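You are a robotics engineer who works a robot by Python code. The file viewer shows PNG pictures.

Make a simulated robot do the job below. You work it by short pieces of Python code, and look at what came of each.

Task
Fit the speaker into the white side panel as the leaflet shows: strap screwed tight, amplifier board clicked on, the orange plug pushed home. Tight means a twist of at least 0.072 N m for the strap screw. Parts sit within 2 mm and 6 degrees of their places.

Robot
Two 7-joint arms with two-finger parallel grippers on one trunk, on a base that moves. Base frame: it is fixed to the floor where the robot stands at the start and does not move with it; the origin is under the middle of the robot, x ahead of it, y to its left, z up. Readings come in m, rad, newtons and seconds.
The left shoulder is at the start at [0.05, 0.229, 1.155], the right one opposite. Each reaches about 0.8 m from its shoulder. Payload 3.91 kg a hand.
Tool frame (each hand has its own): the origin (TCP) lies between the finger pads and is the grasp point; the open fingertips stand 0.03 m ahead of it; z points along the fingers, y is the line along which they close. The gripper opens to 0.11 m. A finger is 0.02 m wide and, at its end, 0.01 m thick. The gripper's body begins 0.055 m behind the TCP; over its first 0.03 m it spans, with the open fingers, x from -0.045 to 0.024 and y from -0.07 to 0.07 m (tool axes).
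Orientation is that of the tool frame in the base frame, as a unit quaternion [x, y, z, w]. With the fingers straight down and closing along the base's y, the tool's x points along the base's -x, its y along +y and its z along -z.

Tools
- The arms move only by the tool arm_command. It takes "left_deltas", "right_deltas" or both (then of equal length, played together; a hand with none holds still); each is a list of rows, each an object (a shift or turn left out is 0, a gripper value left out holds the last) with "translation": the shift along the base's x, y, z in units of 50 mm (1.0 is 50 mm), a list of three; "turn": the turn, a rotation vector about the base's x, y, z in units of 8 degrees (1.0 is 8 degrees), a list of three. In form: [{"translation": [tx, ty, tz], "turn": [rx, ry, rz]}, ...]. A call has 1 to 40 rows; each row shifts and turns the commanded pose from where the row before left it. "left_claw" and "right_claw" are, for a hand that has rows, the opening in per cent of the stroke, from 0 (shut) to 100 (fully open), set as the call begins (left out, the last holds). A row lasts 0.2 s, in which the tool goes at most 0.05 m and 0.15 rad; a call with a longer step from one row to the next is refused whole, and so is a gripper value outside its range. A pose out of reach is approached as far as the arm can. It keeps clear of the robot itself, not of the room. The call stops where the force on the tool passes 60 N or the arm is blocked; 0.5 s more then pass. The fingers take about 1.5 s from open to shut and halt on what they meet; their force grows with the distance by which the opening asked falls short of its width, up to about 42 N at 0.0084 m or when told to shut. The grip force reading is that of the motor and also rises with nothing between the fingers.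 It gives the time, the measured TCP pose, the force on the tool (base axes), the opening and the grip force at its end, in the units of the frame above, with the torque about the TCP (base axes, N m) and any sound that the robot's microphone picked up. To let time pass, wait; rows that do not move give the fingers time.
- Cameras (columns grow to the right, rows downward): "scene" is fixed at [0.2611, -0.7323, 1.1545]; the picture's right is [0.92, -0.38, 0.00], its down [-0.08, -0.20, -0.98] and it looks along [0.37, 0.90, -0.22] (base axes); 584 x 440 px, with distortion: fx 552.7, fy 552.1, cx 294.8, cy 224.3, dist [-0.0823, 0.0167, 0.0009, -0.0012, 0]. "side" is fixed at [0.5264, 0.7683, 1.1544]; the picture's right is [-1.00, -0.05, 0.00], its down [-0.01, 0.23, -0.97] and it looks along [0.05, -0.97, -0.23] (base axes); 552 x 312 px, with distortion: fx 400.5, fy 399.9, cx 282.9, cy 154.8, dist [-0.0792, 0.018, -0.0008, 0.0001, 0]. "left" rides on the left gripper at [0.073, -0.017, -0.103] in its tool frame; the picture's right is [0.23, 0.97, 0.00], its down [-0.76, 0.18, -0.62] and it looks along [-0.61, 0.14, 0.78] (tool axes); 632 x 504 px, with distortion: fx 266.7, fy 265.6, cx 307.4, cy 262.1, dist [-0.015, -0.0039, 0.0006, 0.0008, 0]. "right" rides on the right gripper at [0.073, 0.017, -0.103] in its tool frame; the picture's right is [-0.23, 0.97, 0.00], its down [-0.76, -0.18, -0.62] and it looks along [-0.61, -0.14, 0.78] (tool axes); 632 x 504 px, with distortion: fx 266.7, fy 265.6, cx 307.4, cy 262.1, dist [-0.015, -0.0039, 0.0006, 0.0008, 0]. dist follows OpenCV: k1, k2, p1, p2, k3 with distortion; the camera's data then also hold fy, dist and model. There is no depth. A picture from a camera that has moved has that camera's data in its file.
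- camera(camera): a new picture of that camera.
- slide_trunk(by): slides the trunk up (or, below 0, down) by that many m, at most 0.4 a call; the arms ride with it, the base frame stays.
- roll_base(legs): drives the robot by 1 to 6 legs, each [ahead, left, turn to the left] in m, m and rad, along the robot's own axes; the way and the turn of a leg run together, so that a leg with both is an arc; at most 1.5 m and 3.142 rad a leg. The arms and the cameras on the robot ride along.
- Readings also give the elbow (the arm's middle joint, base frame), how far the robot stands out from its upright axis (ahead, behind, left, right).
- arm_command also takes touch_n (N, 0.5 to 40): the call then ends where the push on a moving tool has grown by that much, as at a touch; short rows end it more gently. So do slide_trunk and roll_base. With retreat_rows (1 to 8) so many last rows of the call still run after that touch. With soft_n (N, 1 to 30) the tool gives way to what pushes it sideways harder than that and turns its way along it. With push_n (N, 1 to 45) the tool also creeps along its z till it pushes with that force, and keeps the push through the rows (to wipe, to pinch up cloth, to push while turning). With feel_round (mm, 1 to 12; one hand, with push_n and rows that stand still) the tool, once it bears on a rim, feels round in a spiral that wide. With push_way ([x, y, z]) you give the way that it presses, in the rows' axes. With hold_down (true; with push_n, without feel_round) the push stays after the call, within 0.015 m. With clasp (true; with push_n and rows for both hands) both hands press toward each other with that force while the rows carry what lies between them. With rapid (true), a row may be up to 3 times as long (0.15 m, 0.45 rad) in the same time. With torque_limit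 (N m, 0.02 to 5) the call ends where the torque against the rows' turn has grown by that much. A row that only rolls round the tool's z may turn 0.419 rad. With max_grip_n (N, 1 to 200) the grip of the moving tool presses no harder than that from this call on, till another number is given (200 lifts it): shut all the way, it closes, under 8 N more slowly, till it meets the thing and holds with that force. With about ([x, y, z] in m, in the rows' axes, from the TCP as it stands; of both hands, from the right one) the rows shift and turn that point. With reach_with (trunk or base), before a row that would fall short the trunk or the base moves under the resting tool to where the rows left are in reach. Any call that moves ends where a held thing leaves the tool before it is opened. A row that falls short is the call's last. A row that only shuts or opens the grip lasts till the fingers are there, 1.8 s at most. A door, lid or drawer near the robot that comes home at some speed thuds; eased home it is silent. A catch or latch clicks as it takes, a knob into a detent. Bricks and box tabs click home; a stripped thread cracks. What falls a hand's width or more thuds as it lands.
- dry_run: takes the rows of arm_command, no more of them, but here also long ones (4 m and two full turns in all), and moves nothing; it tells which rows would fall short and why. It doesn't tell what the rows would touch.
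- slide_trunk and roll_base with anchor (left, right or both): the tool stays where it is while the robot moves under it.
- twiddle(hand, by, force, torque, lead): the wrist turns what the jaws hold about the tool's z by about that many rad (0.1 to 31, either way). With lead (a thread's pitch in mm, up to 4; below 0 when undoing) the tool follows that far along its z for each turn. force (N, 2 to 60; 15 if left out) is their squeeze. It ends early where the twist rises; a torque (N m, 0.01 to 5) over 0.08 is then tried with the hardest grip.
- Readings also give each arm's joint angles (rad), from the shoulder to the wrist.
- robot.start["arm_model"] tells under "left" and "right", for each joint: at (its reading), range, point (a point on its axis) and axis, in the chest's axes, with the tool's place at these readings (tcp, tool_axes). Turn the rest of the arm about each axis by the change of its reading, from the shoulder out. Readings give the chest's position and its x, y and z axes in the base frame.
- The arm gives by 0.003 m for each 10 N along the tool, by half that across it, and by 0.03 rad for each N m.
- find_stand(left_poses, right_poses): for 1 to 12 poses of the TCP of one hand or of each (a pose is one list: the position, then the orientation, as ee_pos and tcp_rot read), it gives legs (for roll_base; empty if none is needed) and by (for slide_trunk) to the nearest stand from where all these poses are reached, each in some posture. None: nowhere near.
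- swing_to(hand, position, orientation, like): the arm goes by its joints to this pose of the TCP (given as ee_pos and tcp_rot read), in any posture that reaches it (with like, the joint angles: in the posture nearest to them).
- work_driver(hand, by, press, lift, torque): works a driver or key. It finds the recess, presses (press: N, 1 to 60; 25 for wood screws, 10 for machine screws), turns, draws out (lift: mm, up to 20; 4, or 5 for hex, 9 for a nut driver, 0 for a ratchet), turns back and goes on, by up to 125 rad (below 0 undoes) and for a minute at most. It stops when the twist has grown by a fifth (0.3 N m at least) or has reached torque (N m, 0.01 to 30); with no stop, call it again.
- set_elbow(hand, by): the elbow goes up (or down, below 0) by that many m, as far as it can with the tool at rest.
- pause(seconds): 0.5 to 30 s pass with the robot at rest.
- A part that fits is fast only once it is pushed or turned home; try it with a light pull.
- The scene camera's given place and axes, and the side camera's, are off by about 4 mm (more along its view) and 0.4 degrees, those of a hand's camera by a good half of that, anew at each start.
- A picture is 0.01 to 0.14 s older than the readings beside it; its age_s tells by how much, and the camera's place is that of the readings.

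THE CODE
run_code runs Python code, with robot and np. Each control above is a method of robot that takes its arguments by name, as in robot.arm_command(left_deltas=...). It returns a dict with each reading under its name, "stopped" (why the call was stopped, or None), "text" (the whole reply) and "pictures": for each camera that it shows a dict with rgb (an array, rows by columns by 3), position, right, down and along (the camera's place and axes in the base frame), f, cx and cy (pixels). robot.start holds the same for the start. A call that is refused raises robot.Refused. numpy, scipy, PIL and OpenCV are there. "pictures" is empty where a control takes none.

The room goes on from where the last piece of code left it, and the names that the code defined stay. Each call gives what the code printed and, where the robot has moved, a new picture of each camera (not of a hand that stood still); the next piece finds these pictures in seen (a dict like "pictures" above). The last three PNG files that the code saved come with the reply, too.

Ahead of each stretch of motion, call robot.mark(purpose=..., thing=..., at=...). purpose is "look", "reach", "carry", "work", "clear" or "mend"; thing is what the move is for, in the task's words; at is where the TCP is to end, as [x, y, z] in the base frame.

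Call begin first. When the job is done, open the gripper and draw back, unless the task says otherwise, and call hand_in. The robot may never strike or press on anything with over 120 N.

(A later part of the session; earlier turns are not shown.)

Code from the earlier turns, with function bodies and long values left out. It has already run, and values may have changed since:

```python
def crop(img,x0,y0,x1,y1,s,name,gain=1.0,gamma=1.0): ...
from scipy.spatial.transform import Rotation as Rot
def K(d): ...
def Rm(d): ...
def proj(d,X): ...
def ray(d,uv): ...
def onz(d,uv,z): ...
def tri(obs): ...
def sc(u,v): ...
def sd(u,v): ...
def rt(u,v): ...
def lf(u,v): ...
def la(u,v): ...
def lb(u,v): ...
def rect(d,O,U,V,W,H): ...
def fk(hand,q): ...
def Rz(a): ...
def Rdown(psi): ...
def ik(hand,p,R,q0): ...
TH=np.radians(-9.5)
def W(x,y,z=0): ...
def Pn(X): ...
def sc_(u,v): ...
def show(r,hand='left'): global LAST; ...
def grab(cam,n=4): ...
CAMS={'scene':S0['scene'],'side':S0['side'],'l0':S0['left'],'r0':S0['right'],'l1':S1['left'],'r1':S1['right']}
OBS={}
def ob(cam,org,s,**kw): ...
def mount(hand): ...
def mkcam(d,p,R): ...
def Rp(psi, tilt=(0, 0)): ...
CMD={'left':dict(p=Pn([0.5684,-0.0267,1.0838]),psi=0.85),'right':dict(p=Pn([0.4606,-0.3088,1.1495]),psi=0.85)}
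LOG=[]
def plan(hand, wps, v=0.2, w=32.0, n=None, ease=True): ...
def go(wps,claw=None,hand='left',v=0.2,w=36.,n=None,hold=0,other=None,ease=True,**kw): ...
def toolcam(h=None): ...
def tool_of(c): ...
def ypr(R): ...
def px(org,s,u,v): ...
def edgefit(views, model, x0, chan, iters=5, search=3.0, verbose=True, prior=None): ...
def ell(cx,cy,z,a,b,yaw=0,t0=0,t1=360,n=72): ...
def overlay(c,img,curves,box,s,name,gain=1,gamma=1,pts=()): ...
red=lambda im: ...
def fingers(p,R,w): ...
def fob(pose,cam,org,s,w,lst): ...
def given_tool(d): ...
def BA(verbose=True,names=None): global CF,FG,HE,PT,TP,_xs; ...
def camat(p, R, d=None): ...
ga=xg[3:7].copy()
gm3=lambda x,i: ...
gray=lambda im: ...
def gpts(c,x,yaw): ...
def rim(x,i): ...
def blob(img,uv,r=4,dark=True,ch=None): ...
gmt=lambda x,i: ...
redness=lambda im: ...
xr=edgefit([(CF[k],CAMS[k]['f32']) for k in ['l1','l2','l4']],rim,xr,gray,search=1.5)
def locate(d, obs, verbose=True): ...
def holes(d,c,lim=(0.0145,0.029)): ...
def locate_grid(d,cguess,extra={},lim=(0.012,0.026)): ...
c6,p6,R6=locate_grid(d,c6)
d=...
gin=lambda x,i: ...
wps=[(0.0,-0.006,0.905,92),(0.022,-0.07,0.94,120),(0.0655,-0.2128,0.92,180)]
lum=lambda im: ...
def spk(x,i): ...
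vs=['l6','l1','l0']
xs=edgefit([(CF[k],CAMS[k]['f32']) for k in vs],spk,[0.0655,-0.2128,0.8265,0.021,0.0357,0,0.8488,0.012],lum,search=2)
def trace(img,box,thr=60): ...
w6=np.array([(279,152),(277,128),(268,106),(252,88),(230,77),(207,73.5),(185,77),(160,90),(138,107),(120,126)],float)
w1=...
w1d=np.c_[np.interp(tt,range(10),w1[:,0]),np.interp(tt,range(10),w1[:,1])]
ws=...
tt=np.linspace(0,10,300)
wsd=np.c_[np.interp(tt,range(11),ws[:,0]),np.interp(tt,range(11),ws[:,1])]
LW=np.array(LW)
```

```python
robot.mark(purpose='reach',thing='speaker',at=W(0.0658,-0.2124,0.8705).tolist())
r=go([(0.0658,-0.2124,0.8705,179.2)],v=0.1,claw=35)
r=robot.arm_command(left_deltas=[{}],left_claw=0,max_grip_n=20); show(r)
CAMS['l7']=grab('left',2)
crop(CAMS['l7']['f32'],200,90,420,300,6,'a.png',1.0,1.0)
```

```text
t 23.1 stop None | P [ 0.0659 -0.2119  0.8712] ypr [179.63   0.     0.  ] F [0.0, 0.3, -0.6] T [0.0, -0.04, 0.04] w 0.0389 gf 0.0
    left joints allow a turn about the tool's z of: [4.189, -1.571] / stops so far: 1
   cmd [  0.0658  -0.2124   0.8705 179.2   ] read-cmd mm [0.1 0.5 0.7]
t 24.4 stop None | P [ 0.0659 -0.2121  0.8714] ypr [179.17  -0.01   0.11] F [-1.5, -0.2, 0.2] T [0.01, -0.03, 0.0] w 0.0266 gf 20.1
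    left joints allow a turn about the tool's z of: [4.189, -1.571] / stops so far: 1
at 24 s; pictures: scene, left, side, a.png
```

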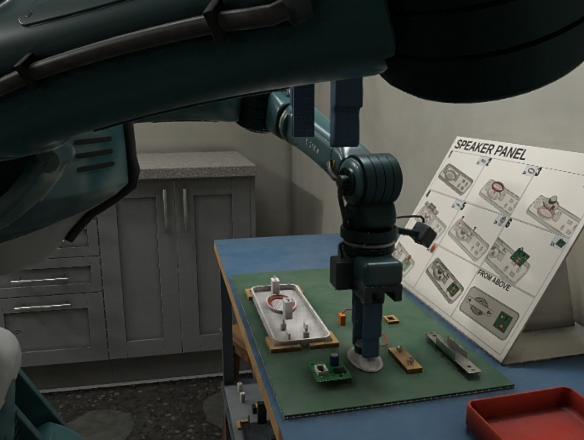

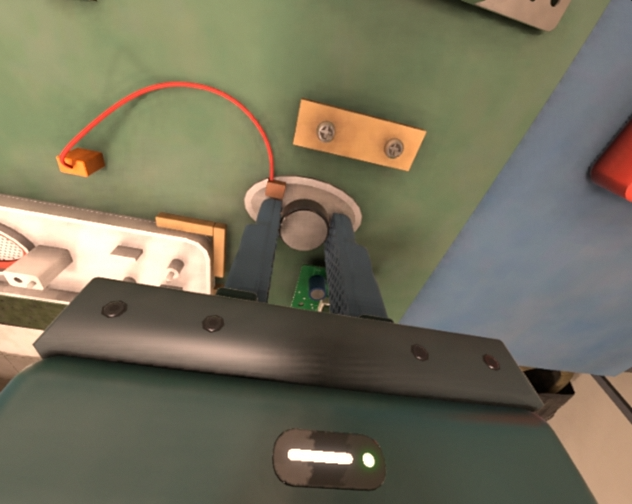

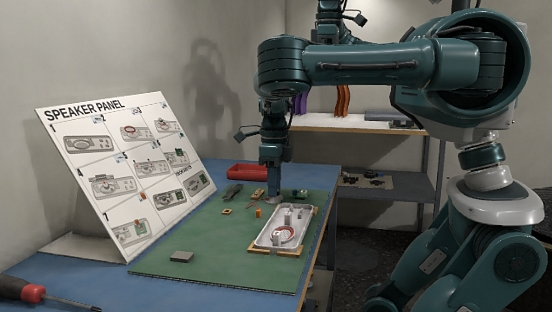

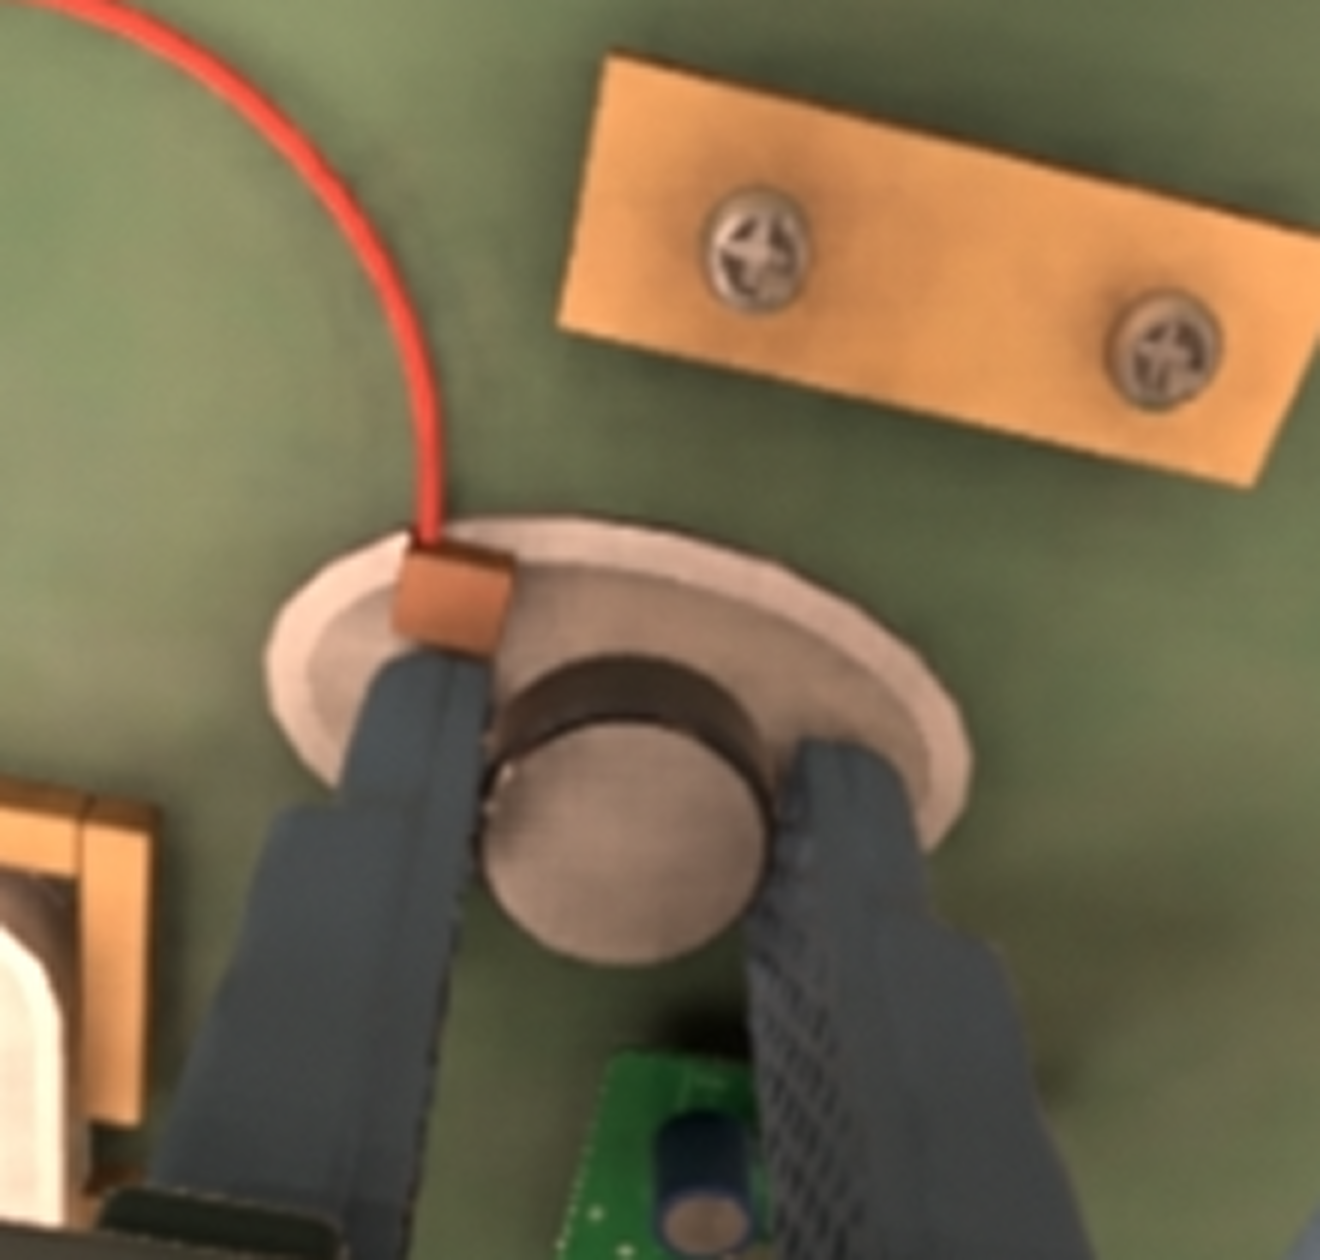

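```python
wps=[(0.064,-0.210,0.895,176),(0.030,-0.180,0.914,145),(-0.002,-0.115,0.917,90),(-0.006,-0.045,0.916,35),(-0.0003,-0.0018,0.912,0)]
rows=plan('left',wps,w=40)[0]; print(len(rows),robot.dry_run(left_deltas=rows)['text'])
robot.mark(purpose='carry',thing='speaker',at=W(-0.0003,-0.0018,0.912).tolist())
r=go(wps,w=40)
CAMS['l8']=grab('left',3)
crop(CAMS['l8']['f32'],60,90,440,300,4,'a.png',1.0,1.5)
crop(seen['scene']['rgb'] if False else r['pictures']['scene']['rgb'],235,240,400,380,8,'b.png',1.2)
```

```text
25 every row is in reach
t 29.9 stop None | P [-0.0001  0.0005  0.9117] ypr [ 0.21  0.01 -0.11] F [-0.3, -0.1, -1.0] T [0.0, -0.02, 0.03] w 0.0266 gf 20.8
    left joints allow a turn about the tool's z of: [0.873, -5.061] / stops so far: 1
   cmd [-0.0003 -0.0018  0.912   0.    ] read-cmd mm [ 0.2  2.3 -0.3]
Traceback (most recent call last):
  File "code33", line 8, in <module>
    crop(seen['scene']['rgb'] if False else r['pictures']['scene']['rgb'],235,240,400,380,8,'b.png',1.2)
                                            ~~~~~~~~~~~~~^^^^^^^^^
KeyError: 'scene'
at 30 s; pictures: scene, left, side, a.png
```

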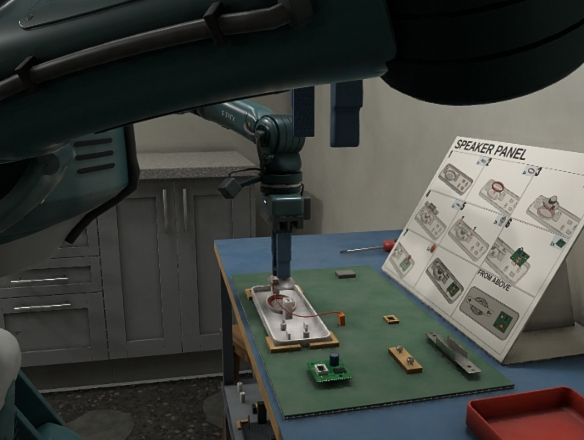

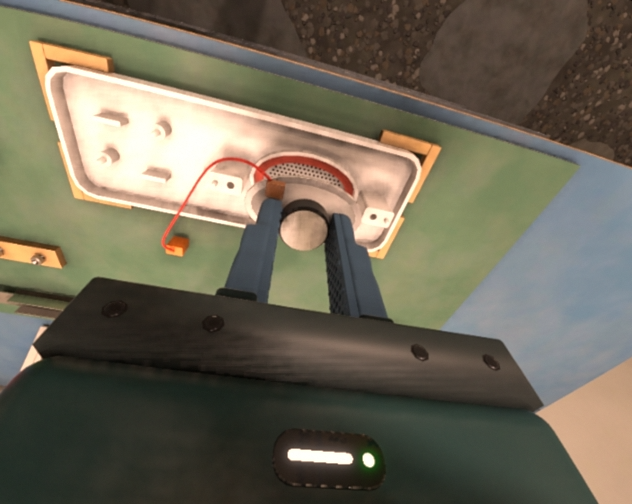

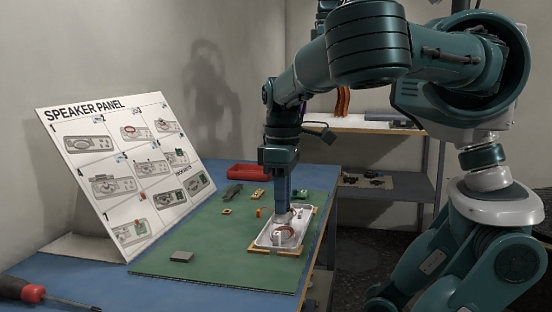

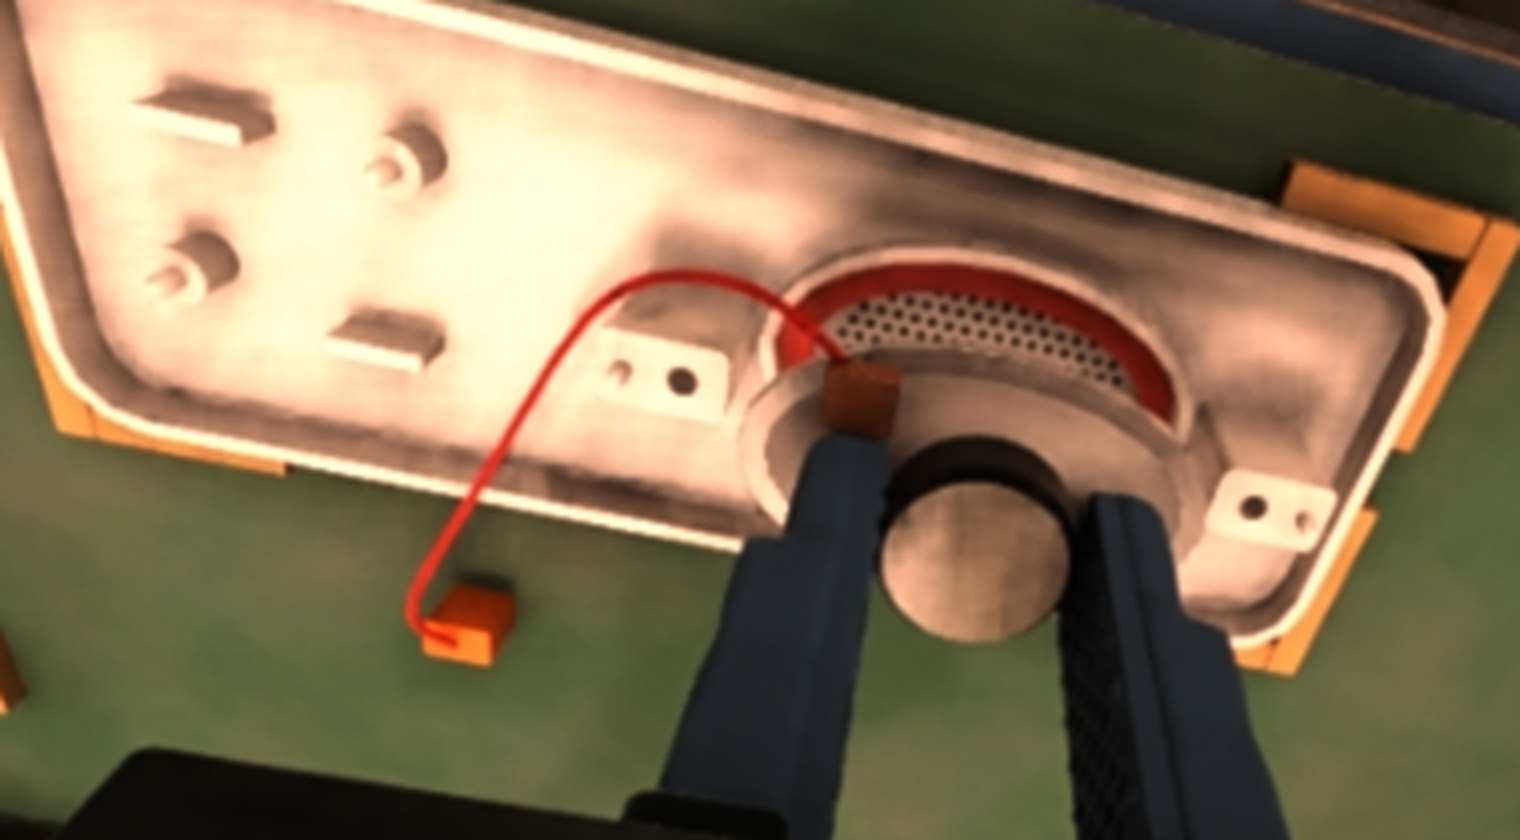

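```python
ob('l7',(200,90),6,scr2=(757,253),scr1=(1165,351),rkFL=(609,54),rkNL=(557,326),rkNR=(1252,490),nestFR=(153,831),bFL=(614,1051),cap=(706,1224))
ob('l8',(60,90),4,postR=(682,381),postL=(1253,508),nestFR=(58,431),nFRa=(285,476),nestFL=(1293,675),nFLa=(1378,513),nNLa=(1411,452),pA=(394,171),pAt=(370,174),pB=(178,281),pBt=(152,289))
for k,c,rr in (('postR','l8',7),('postL','l8',6)):
    n=blob(CAMS[c]['f32'],OBS[k][c],rr); print(k,c,n-OBS[k][c]); OBS[k][c]=tuple(n)
del OBS['mag']['l6']
fob('l7','l7',(200,90),6,0.0266,[(1,-1,489,662),(1,1,803,741)])
BA(names=['postL','postR','pA','pB','pAt','pBt','scr1','scr2'])
xr=edgefit([(CF[k],CAMS[k]['f32']) for k in ['l1','l2','l4','l8']],rim,xr,gray,search=1.5)
xs=edgefit([(CF[k],CAMS[k]['f32']) for k in ['l6','l1','l0','l7']],spk,xs,lum,search=1.5)
def spk2(x,i): return [ell(x[0],x[1],x[2]-(xs[6]-xs[2]),xs[3],xs[4],x[3],95,265,40)+(0,), ell(x[0],x[1],x[2],xs[7],xs[7],0,n=36)+(-1,)]
p7=Pn(TP['l7'][0]); p8=Pn(TP['l8'][0]); rel=np.array([xs[0],xs[1],xs[6]])-p7; print('speaker rel TCP at grasp',rel*1e3, 'yaw rel',np.degrees(xs[5])-(ypr(TP['l7'][1])[0]%360-180))
x8=edgefit([(CF['l8'],CAMS['l8']['f32'])],spk2,[p8[0]-rel[0],p8[1]-rel[1],p8[2]+rel[2],0],lum,search=1.5)
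print((x8[:3]-p8)*1e3)
overlay(CF['l8'],CAMS['l8']['f32'],spk2(x8,0)+rim(xr,0),(235,140,375,260),10,'a.png',1,1.2)
crop(np.ascontiguousarray(np.concatenate([CAMS['l7']['f32'][165:260,235:375],CAMS['l8']['f32'][165:260,235:375]],0)),0,0,140,190,7,'b.png')
```

```text
postR l8 [-0.0292  0.032 ]
postL l8 [ 0.0361 -0.2367]
HE left [ 1.6023 -1.309  -0.3619  0.4431 -2.6718 -0.3431] +- [0.2281 0.5839 0.7203 1.5641 1.3208 1.2818] finger [-0.3677  0.9909 -0.5096] [0.1222 0.1116 0.8605]
finger res [[-0.3, 0.3], [1.0, 0.3], [0.3, -0.3], [0.0, 0.0], [-0.0, 0.1], [0.5, -0.3], [-0.1, -0.0], [0.2, -0.1], [0.2, -0.1], [-0.3, -0.8], [-0.1, 0.6], [-0.8, -0.5], [-0.1, 0.0], [0.0, -0.2], [-0.0, 0.4], [-0.5, 0.1], [0.2, -0.4], [0.4, -0.0], [0.7, 1.7], [-0.4, -0.6]]
l0 [-0.1896  0.0699  1.084 ] [ 9.6178 -0.0551 -0.072 ] -read [ 0.5179 -0.1871  0.4181] -cam [ 0.2753 -0.319   0.0599]
l1 [ 0.0191 -0.0784  1.084 ] [ 0.9732  0.0018 -0.1458] -read [ 0.1182 -0.3565 -0.0986] -cam [0.6335 0.8797 1.482 ]
l2 [0.1487 0.128  0.9152] [90.2411 -0.351  -0.2261] -read [ 1.2334  0.2977 -1.1492] -cam [-0.9775 -0.0441  0.8759]
l3 [0.1491 0.1242 0.8645] [89.7959 -0.2144 -0.3037] -read [-0.968  -0.3946 -1.1998] -cam [-0.1835  0.9761  0.1816]
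l4 [-0.0009 -0.0022  0.8929] [89.5874 -0.2006 -0.1633] -read [ 0.7137  0.797  -0.2798] -cam [-1.3199  0.7014  0.9741]
l5 [ 0.     -0.001   0.8635] [90.2522 -0.1055 -0.2095] -read [-0.2903 -0.2937 -0.8772] -cam [ 0.1238 -0.7612  0.481 ]
l6 [ 0.0661 -0.2127  0.9201] [-179.8054    0.074     0.0965] -read [-0.2256  0.115   0.2683] -cam [ 0.0635 -0.0948  0.5646]
l7 [ 0.0662 -0.2117  0.8702] [179.2624  -0.0945   0.0564] -read [ 0.3248  0.4225 -1.1966] -cam [-0.1885 -0.2636  0.8658]
l8 [-0.0002 -0.0013  0.9114] [ 0.2028 -0.1437  0.0529] -read [-0.1179 -1.8413 -0.3174] -cam [ 0.1126 -0.0548 -0.928 ]
scr1 [ 0.1141 -0.246   0.8376] scene(-0.1,-0.3) side(-0.0,-0.3) r0(-0.1,0.1) l0(0.2,-0.5) l1(0.3,0.1) r1(0.1,-0.0) l6(0.2,-0.2) l7(0.1,0.2)
scr2 [ 0.1141 -0.212   0.8374] scene(-0.0,-0.1) side(-0.1,-0.1) r0(0.2,0.3) l0(0.2,-0.3) l1(0.3,0.3) l6(-0.0,-0.1) l7(0.2,0.2)
postL [-0.0003  0.0457  0.8553] l0(0.1,-0.2) l1(0.2,-0.0) l2(-0.0,-0.1) l4(-0.1,0.1) l8(-0.0,0.0)
postR [-0.0006 -0.0485  0.8557] scene(-0.4,0.1) side(0.0,-0.2) r0(-0.1,-0.4) l1(0.2,-0.1) r1(0.2,-0.5) l4(-0.5,-0.1) l5(0.1,-0.0) l6(0.1,0.2) l8(0.0,0.2)
pA [-0.0168 -0.0971  0.8386] l6(0.6,-0.1) l1(0.2,0.9) l4(0.0,0.2) scene(0.1,-1.1) l8(-0.3,-0.2)
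pB [ 0.0081 -0.1337  0.8379] l6(-0.3,-0.2) l1(-0.4,1.7) scene(-0.0,-0.4) l8(-0.1,-1.0)
pAt [-0.0174 -0.0977  0.8445] l6(-0.1,-0.3) l4(0.3,-0.1) scene(0.0,-0.1) l8(0.2,0.1)
pBt [ 0.008  -0.1339  0.8444] l6(-0.3,-0.1) scene(-0.0,0.9) l8(-0.2,-0.0)
fit [ -0.3911  -1.4666 833.2872  21.3281  36.3528   2.4805] n 388 mad 0.198
fit [  66.3131 -212.1566  828.5324   20.9222   35.8361  -18.5643  850.3795   12.5763] n 380 mad 0.192
speaker rel TCP at grasp [  0.0727  -0.4491 -19.8239] yaw rel -0.32605571816064005
fit [ -0.1364  -1.5315 891.3786   5.3909] n 67 mad 0.19
[  0.064   -0.1833 -20.004 ]
at 30 s; pictures: a.png, b.png
```

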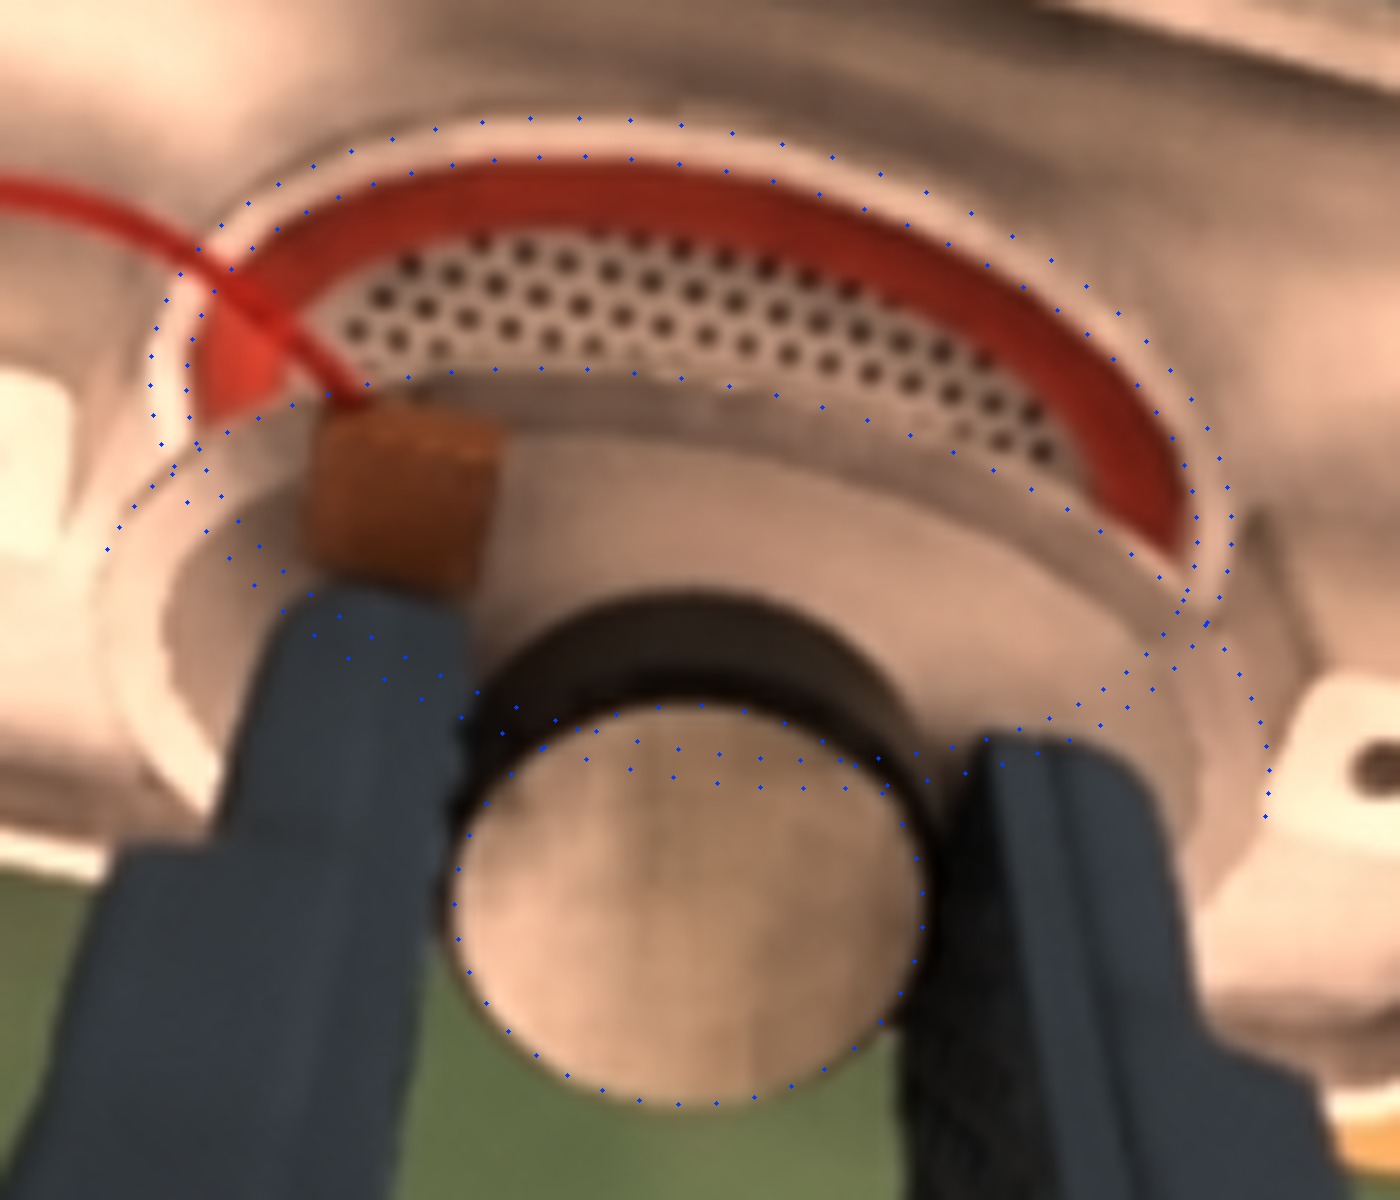

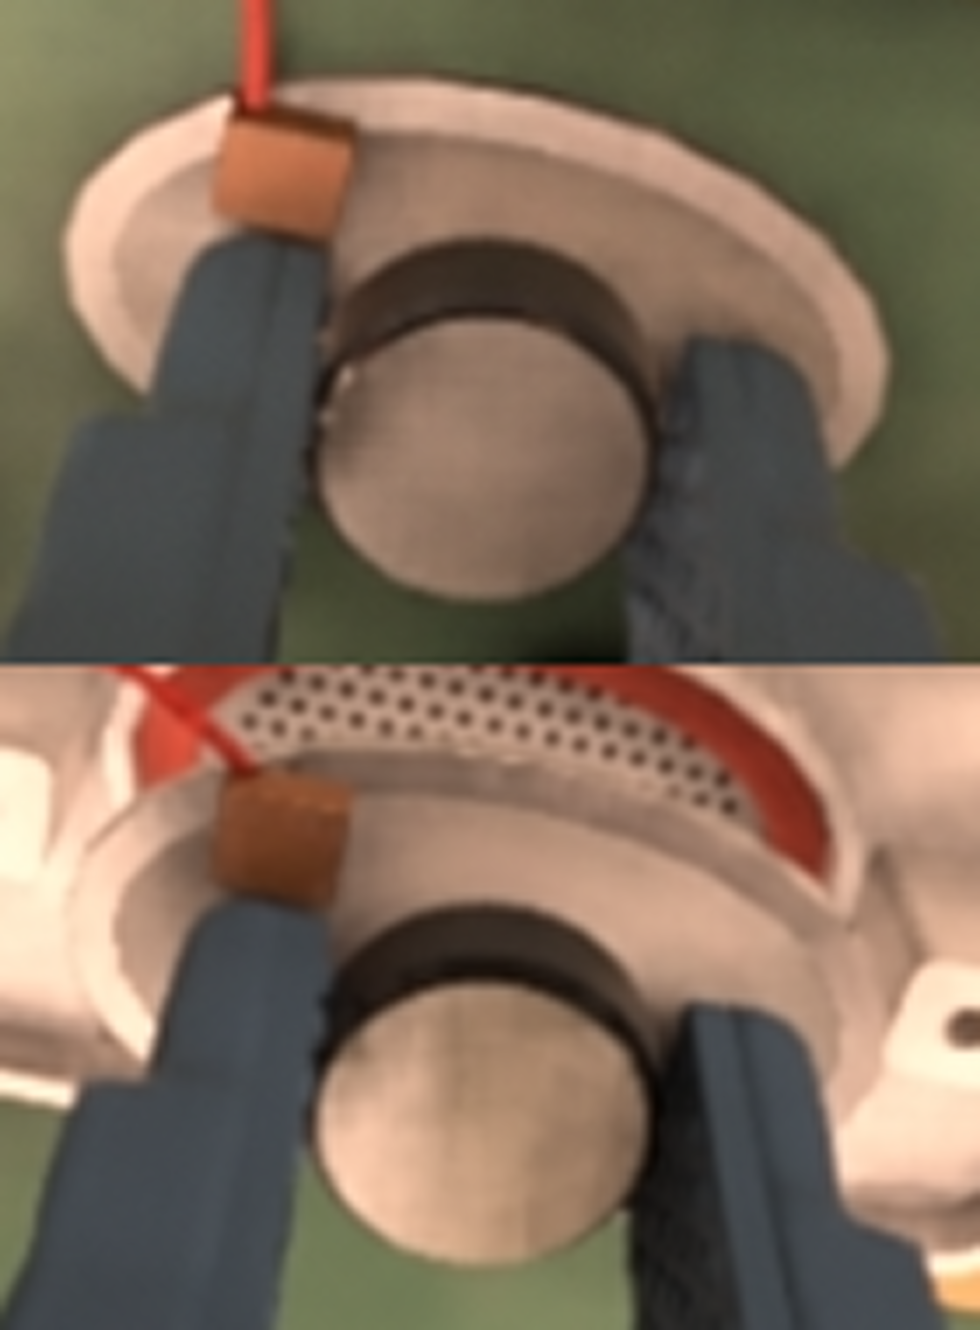

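```python
robot.mark(purpose='carry',thing='speaker',at=W(-0.0005,-0.0018,0.8757).tolist())
r=go([(-0.0005,-0.0018,0.884,-0.1)],v=0.08)
r=go([(-0.0005,-0.0018,0.873,-0.1)],v=0.01,ease=False,touch_n=3)
d=grab('left',2)
o={k:blob(d['f32'],proj(camat(Pn(r['left_ee_pos']),Rp(0)),PT[k])[0],rr) for k,rr in (('postR',9),('postL',8))}
c9,p9,R9=locate(d,o)
crop(d['f32'],180,120,430,290,6,'a.png',1,1.2)
```

```text
t 31.2 stop None | P [-0.001  -0.0007  0.8843] ypr [0.32 0.   0.  ] F [0.7, -0.3, -0.1] T [-0.01, -0.01, 0.0] w 0.0266 gf 20.3
    left joints allow a turn about the tool's z of: [0.873, -5.061] / stops so far: 1
   cmd [-0.0005 -0.0018  0.884  -0.1   ] read-cmd mm [-0.5  1.1  0.3]
t 32.6 stop stopped in row 5 (left hand): the force on the tool changed by as much as was asked; the commanded pose now lies on the row's line, as far along as the tool got | P [-0.001  -0.002   0.8785] ypr [0.32 0.   0.  ] F [-0.5, -0.1, -0.3] T [0.0, -0.04, -0.01] w 0.0266 gf 20.3
    left joints allow a turn about the tool's z of: [0.873, -5.061] / stops so far: 1 / stopped in row 5 (left hand): the force on the tool changed by as much as was asked; the commanded pose now lies on the row's line, as far along as the tool got
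CMD reset to reading
tool [ 0.0002 -0.0011  0.8784] [ 0.3778 -0.0615  0.0588] res [[0.0, 0.1], [-0.0, -0.0]]
at 33 s; pictures: scene, left, side, a.png
```

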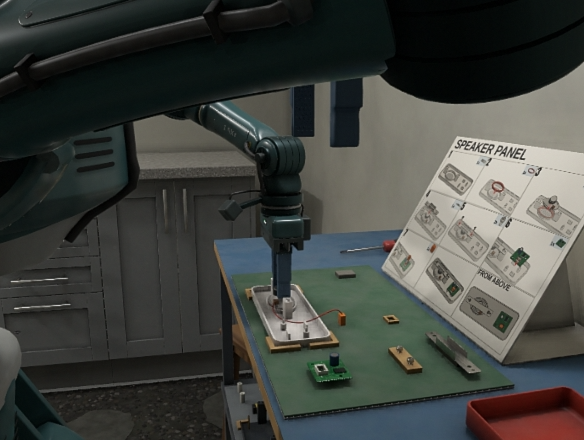

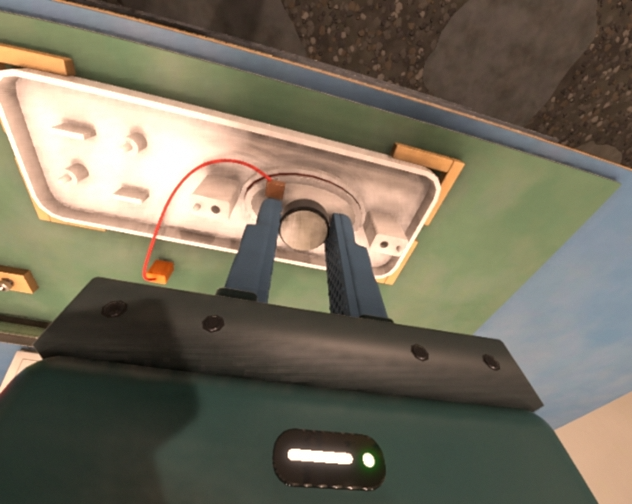

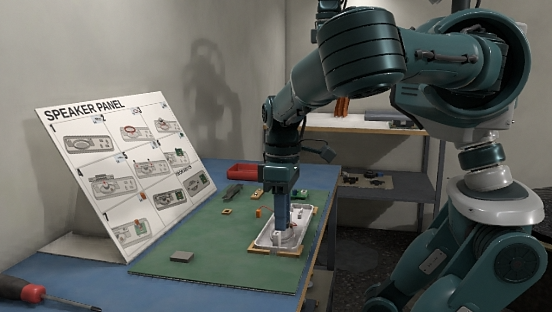

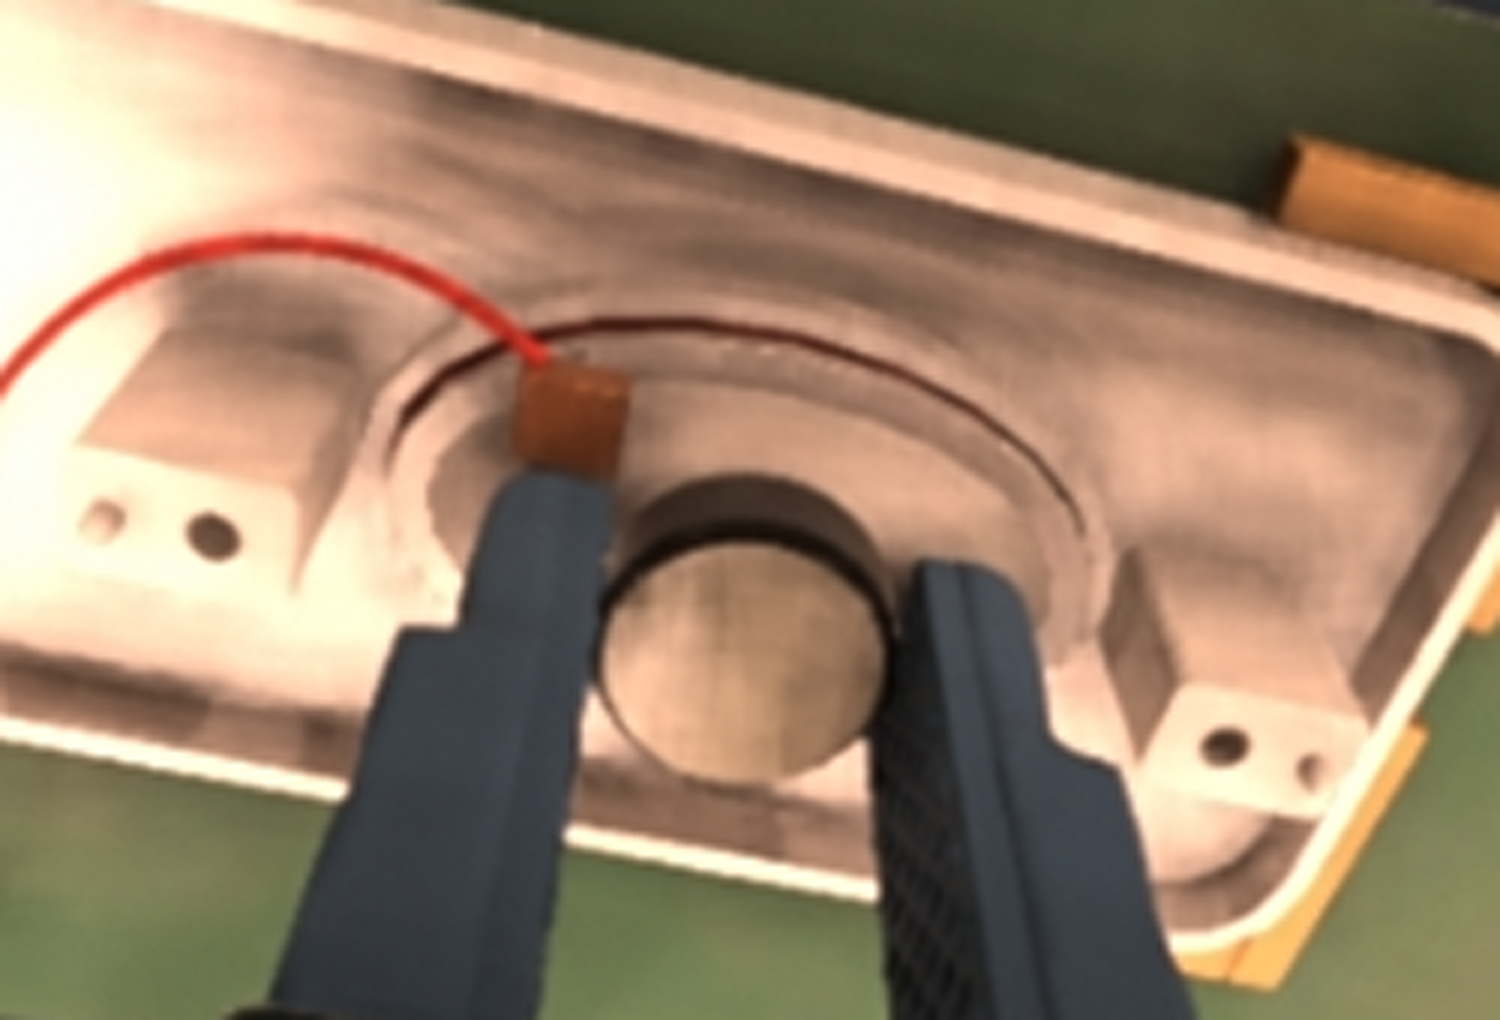

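```python
def go(wps,claw=None,hand='left',v=0.2,w=36.,n=None,hold=0,other=None,ease=True,**kw):
    st=np.r_[CMD[hand]['p'],CMD[hand]['psi']]
    rows,end=plan(hand,wps,v,w,n,ease); rows+= [{}]*hold
    a={hand+'_deltas':rows}
    if claw is not None: a[hand+'_claw']=float(claw)
    oh='right' if hand=='left' else 'left'
    if other is not None:
        r2,e2=plan(oh,other,n=len(rows)); a[oh+'_deltas']=r2
    r=robot.arm_command(**a,**kw)
    CMD[hand]=dict(p=end[:3].copy(),psi=end[3])
    if other is not None: CMD[oh]=dict(p=e2[:3].copy(),psi=e2[3])
    show(r,hand); m=Pn(r[hand+'_ee_pos'])
    if r['stopped'] and "row's line" in r['stopped']:
        pts=st[:3]+np.cumsum([np.zeros(3)]+[np.array(q.get('translation',[0,0,0]))@Rz(TH)*0.05 for q in rows],0)
        tt=np.linspace(0,len(pts)-1,2000); dn=np.array([np.interp(tt,range(len(pts)),pts[:,i]) for i in range(3)]).T
        CMD[hand]['p']=dn[np.linalg.norm((dn-m)*[.2,.2,1],axis=1).argmin()]; print('   cmd on line',CMD[hand]['p'])
    elif r['stopped']: CMD[hand]['p']=m; print('CMD reset to reading')
    else: print('   cmd',np.round(end,4),'read-cmd mm',np.round((m-end[:3])*1e3,1))
    LOG.append((dict(CMD[hand]),{k:v for k,v in r.items() if k!='pictures'}))
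    return r
def posts(r,psi,n=2):
    d=grab('left',n); cg=camat(Pn(r['left_ee_pos']),Rp(psi))
    o={k:blob(d['f32'],proj(cg,PT[k])[0],rr) for k,rr in (('postR',9),('postL',8))}
    return (d,)+locate(d,o)
CMD['left']['p']=np.array([-0.0005,-0.0018,0.8785])
r=go([(-0.0013,-0.0021,0.879,-0.5)],n=1)
d,c9,p9,R9=posts(r,0)
r=go([(-0.0013,-0.0021,0.873,-0.5)],v=0.008,ease=False,touch_n=4)
d,c9,p9,R9=posts(r,0)
crop(d['f32'],180,120,430,290,6,'a.png',1,1.2)
```

```text
t 33.1 stop None | P [-0.0001 -0.0026  0.8793] ypr [-0.14  0.01 -0.11] F [0.3, 0.0, -0.5] T [-0.02, -0.01, 0.0] w 0.0266 gf 20.4
    left joints allow a turn about the tool's z of: [0.873, -5.061] / stops so far: 1
   cmd [-0.0013 -0.0021  0.879  -0.5   ] read-cmd mm [ 1.2 -0.5  0.3]
tool [-0.0001 -0.002   0.8792] [-0.1655 -0.1994  0.0257] res [[0.1, 0.0], [-0.0, 0.0]]
t 34.2 stop stopped in row 3 (left hand): the force on the tool changed by as much as was asked; the commanded pose now lies on the row's line, as far along as the tool got | P [-0.0005 -0.0024  0.8791] ypr [-0.14  0.01 -0.11] F [0.5, -0.1, -0.4] T [0.01, -0.03, 0.06] w 0.0266 gf 20.4
    left joints allow a turn about the tool's z of: [0.873, -5.061] / stops so far: 1 / stopped in row 3 (left hand): the force on the tool changed by as much as was asked; the commanded pose now lies on the row's line, as far along as the tool got
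   cmd on line [-0.0013 -0.0021  0.879 ]
tool [-0.0008 -0.0019  0.8781] [-0.1562 -0.1249 -0.1393] res [[0.1, 0.0], [-0.0, -0.0]]
at 34 s; pictures: scene, side, a.png
```

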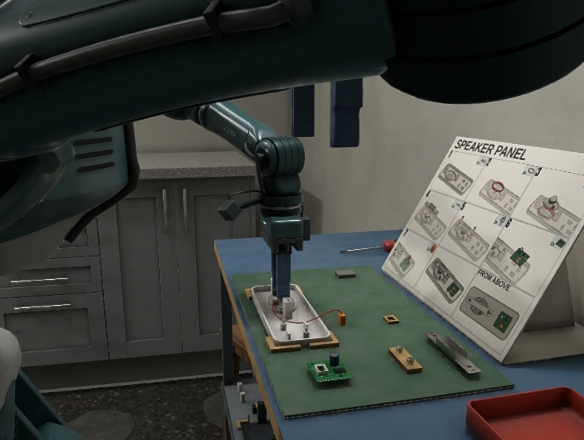

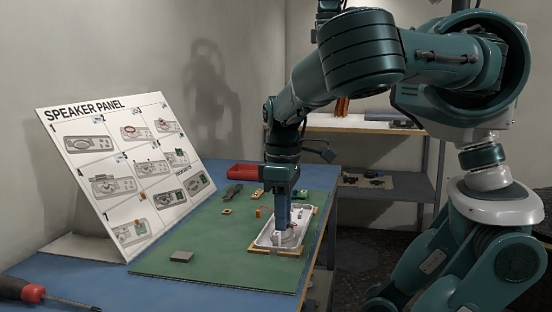

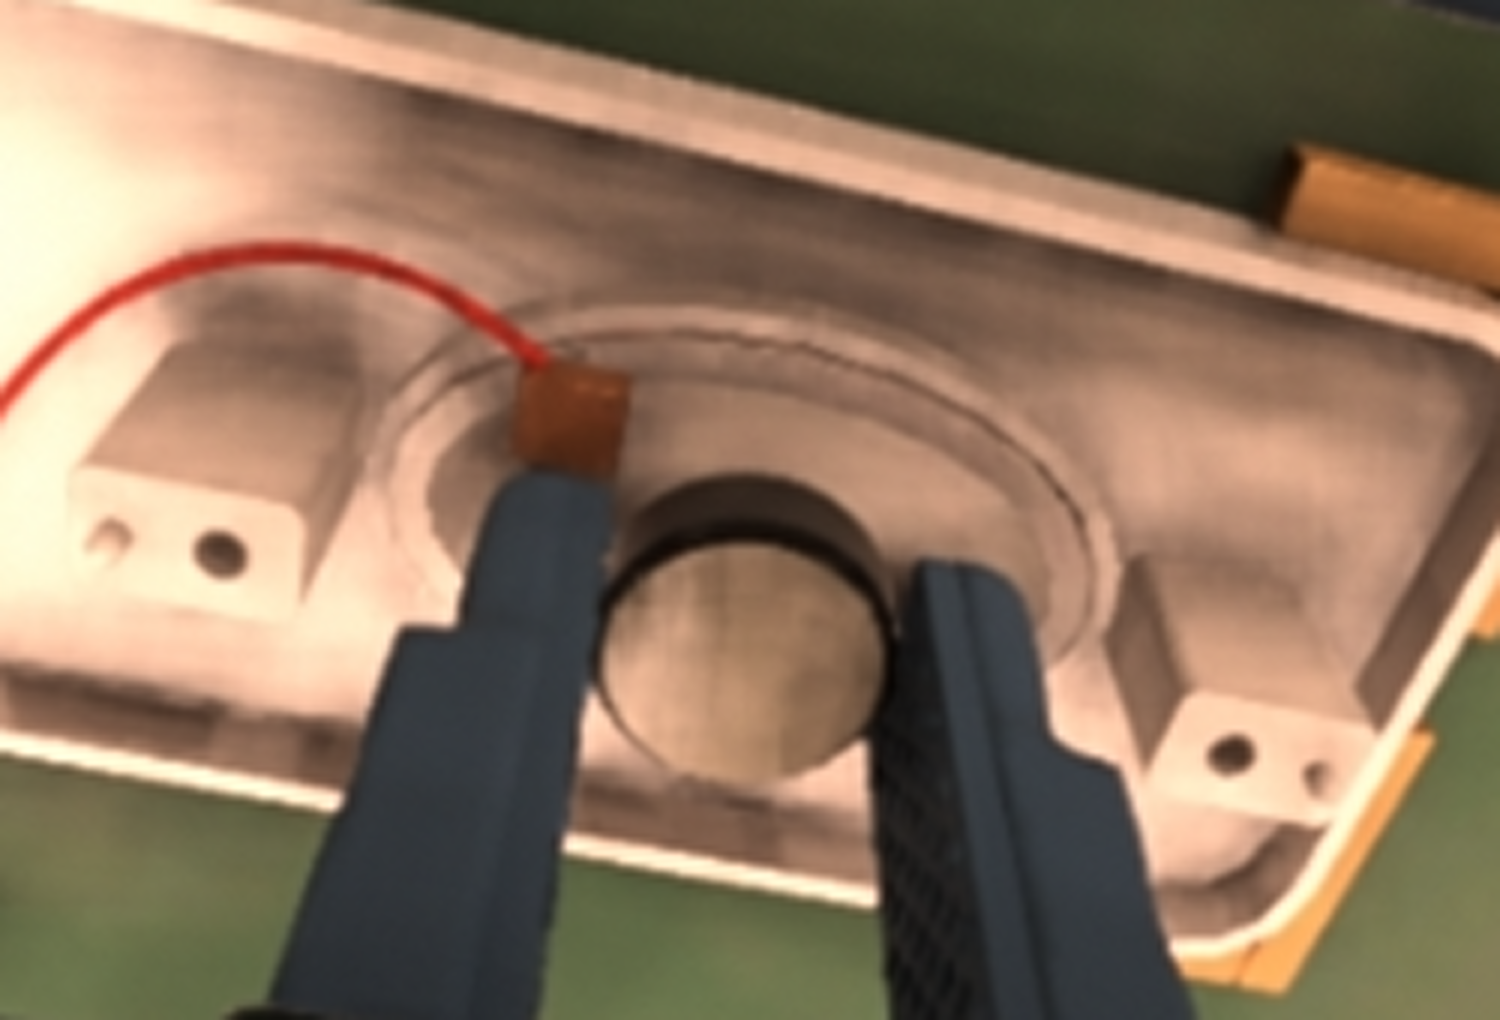

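```python
robot.mark(purpose='work',thing='speaker',at=W(-0.0004,-0.0014,0.8755).tolist())
r=robot.arm_command(left_deltas=[{}]*3,push_n=7,feel_round=1.5); show(r)
d,c9,p9,R9=posts(r,0)
x9=edgefit([(c9,d['f32'])],spk2,[p9[0],p9[1],p9[2]-0.020,0],lum,search=1.5)
crop(d['f32'],180,120,430,290,6,'a.png',1,1.2)
```

```text
t 51.4 stop None | P [-0.0019 -0.001   0.8748] ypr [ 0.21 -0.48  0.19] F [2.9, 3.0, 5.3] T [0.01, 0.03, -0.02] w 0.0266 gf 20.4
    left joints allow a turn about the tool's z of: [0.873, -5.061] / the left tool went since the first touch: [-0.0005, -0.0004, -0.0009] / stops so far: 1
tool [-0.0008 -0.002   0.874 ] [ 0.3067  0.2124 -0.4393] res [[0.1, 0.0], [-0.1, 0.0]]
fit [ -0.9433  -2.1044 855.2325  13.165 ] n 70 mad 0.21
at 51 s; pictures: scene, left, side, a.png
```

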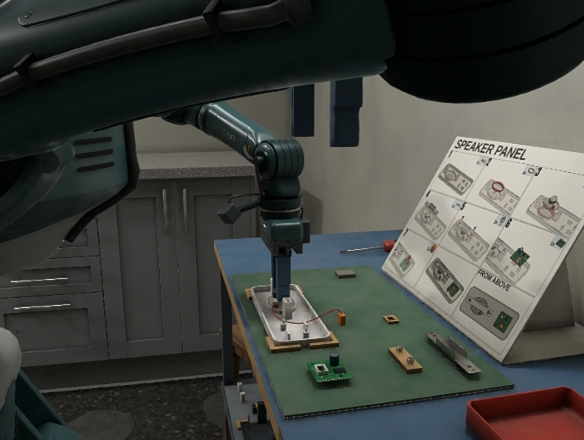

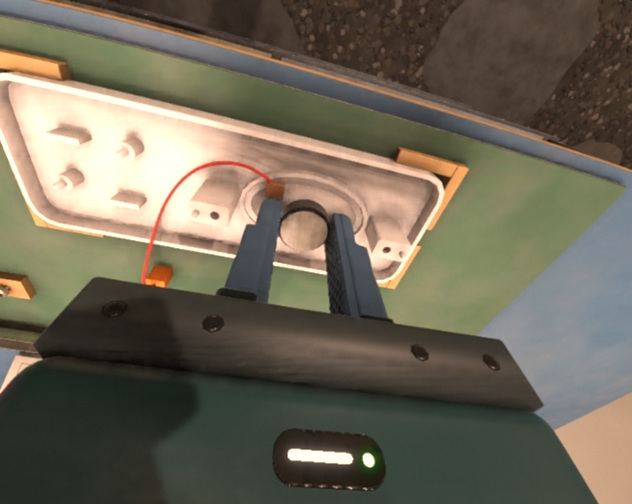

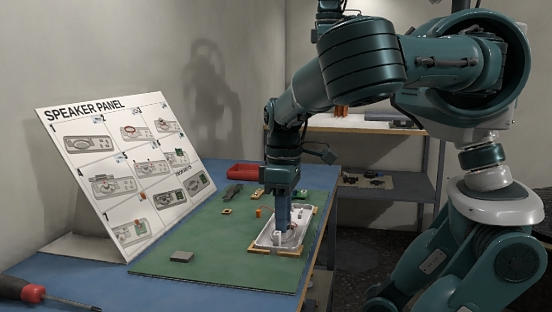

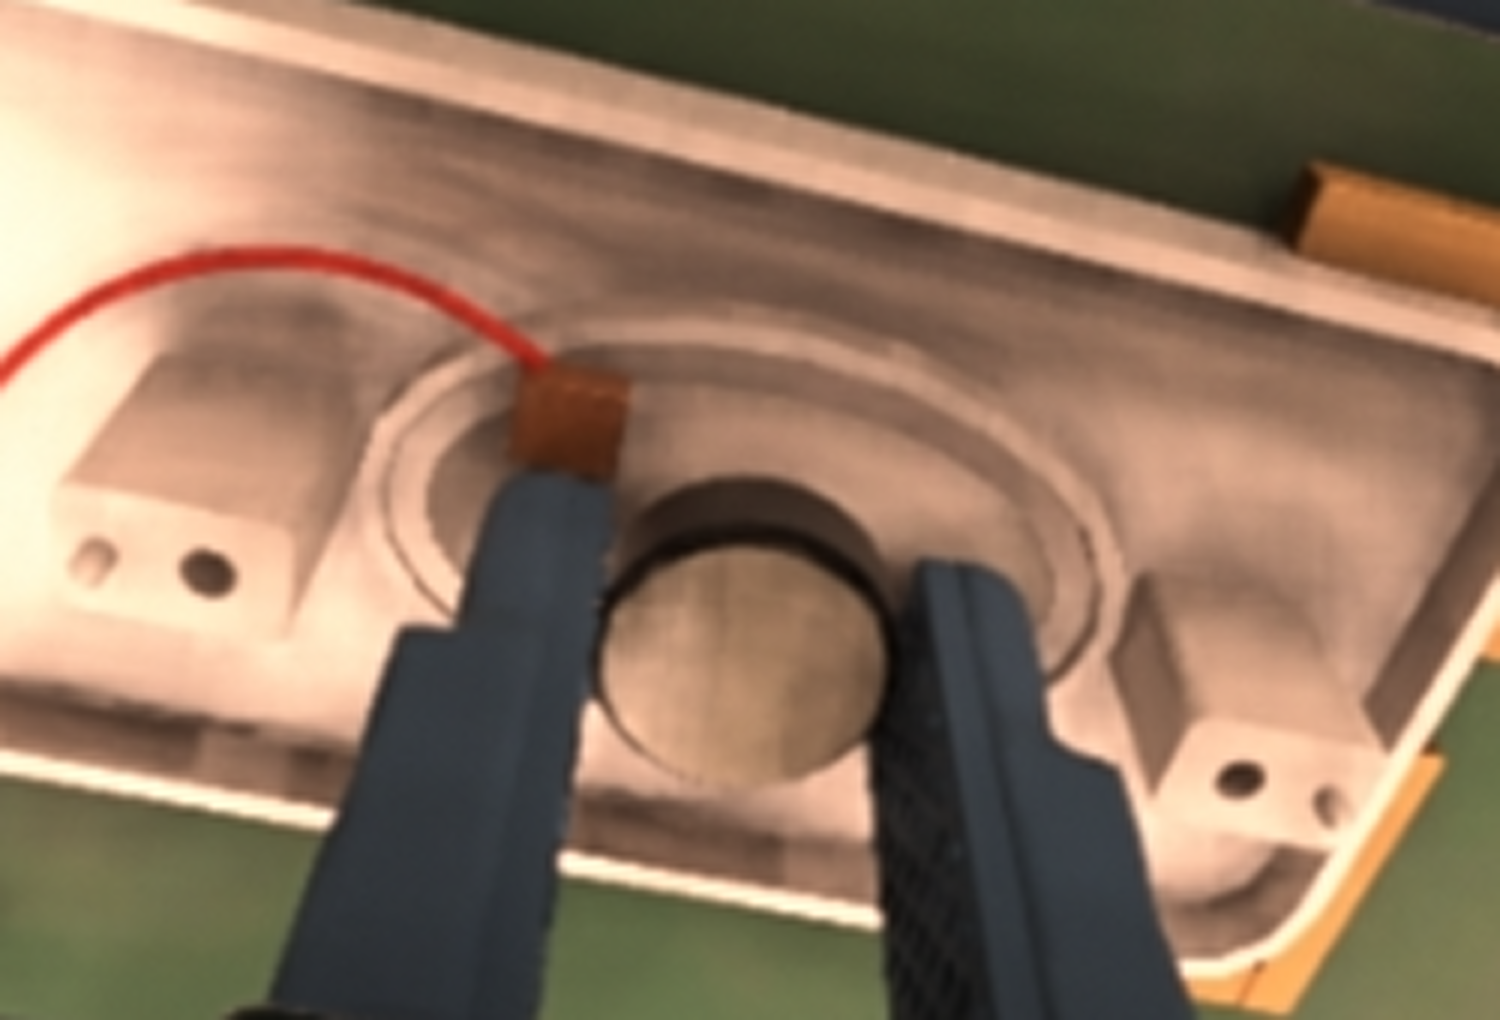

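```python
robot.mark(purpose='clear',thing='speaker',at=W(-0.001,-0.002,0.875).tolist())
r=robot.arm_command(left_deltas=[{}],left_claw=33); show(r)
d,c9,p9,R9=posts(r,0)
CMD['left']=dict(p=p9.copy(),psi=0.0)
wps=[(0.0,-0.003,0.90,1),(0.04,-0.05,0.935,25),(0.135,-0.18,0.935,72),(0.179,-0.2295,0.912,90)]
rows=plan('left',wps,w=38)[0]; print(len(rows),robot.dry_run(left_deltas=rows)['text'])
robot.mark(purpose='reach',thing='strap',at=W(0.179,-0.2295,0.912).tolist())
r=go(wps,w=38)
CAMS['l9']=grab('left',3)
crop(CAMS['l9']['f32'],200,40,420,300,5.5,'a.png',1.0,1.0)
crop(CAMS['l9']['f32'],380,40,632,300,5.5,'b.png',1.0,1.0)
F9=grab('scene',3); crop(F9['f32'],235,240,500,390,5.5,'c.png',1.2)
```

```text
t 52.4 stop None | P [-0.002  -0.001   0.8749] ypr [ 0.32 -0.48  0.19] F [-0.2, -0.6, -1.1] T [-0.01, -0.03, -0.03] w 0.0362 gf 0.0
    left joints allow a turn about the tool's z of: [0.873, -5.061] / stops so far: 1
tool [-0.0009 -0.002   0.8742] [ 0.359   0.1984 -0.4633] res [[0.1, 0.1], [-0.1, -0.0]]
15 every row is in reach
t 55.7 stop None | P [ 0.1773 -0.2299  0.9091] ypr [89.68 -0.2   0.47] F [-0.1, 0.6, 0.1] T [0.0, -0.01, 0.05] w 0.0362 gf 0.1
    left joints allow a turn about the tool's z of: [2.269, -3.665] / stops so far: 1
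   cmd [ 0.179  -0.2295  0.912  90.    ] read-cmd mm [-1.7 -0.4 -2.9]
at 56 s; pictures: scene, left, side, a.png, b.png, c.png
```

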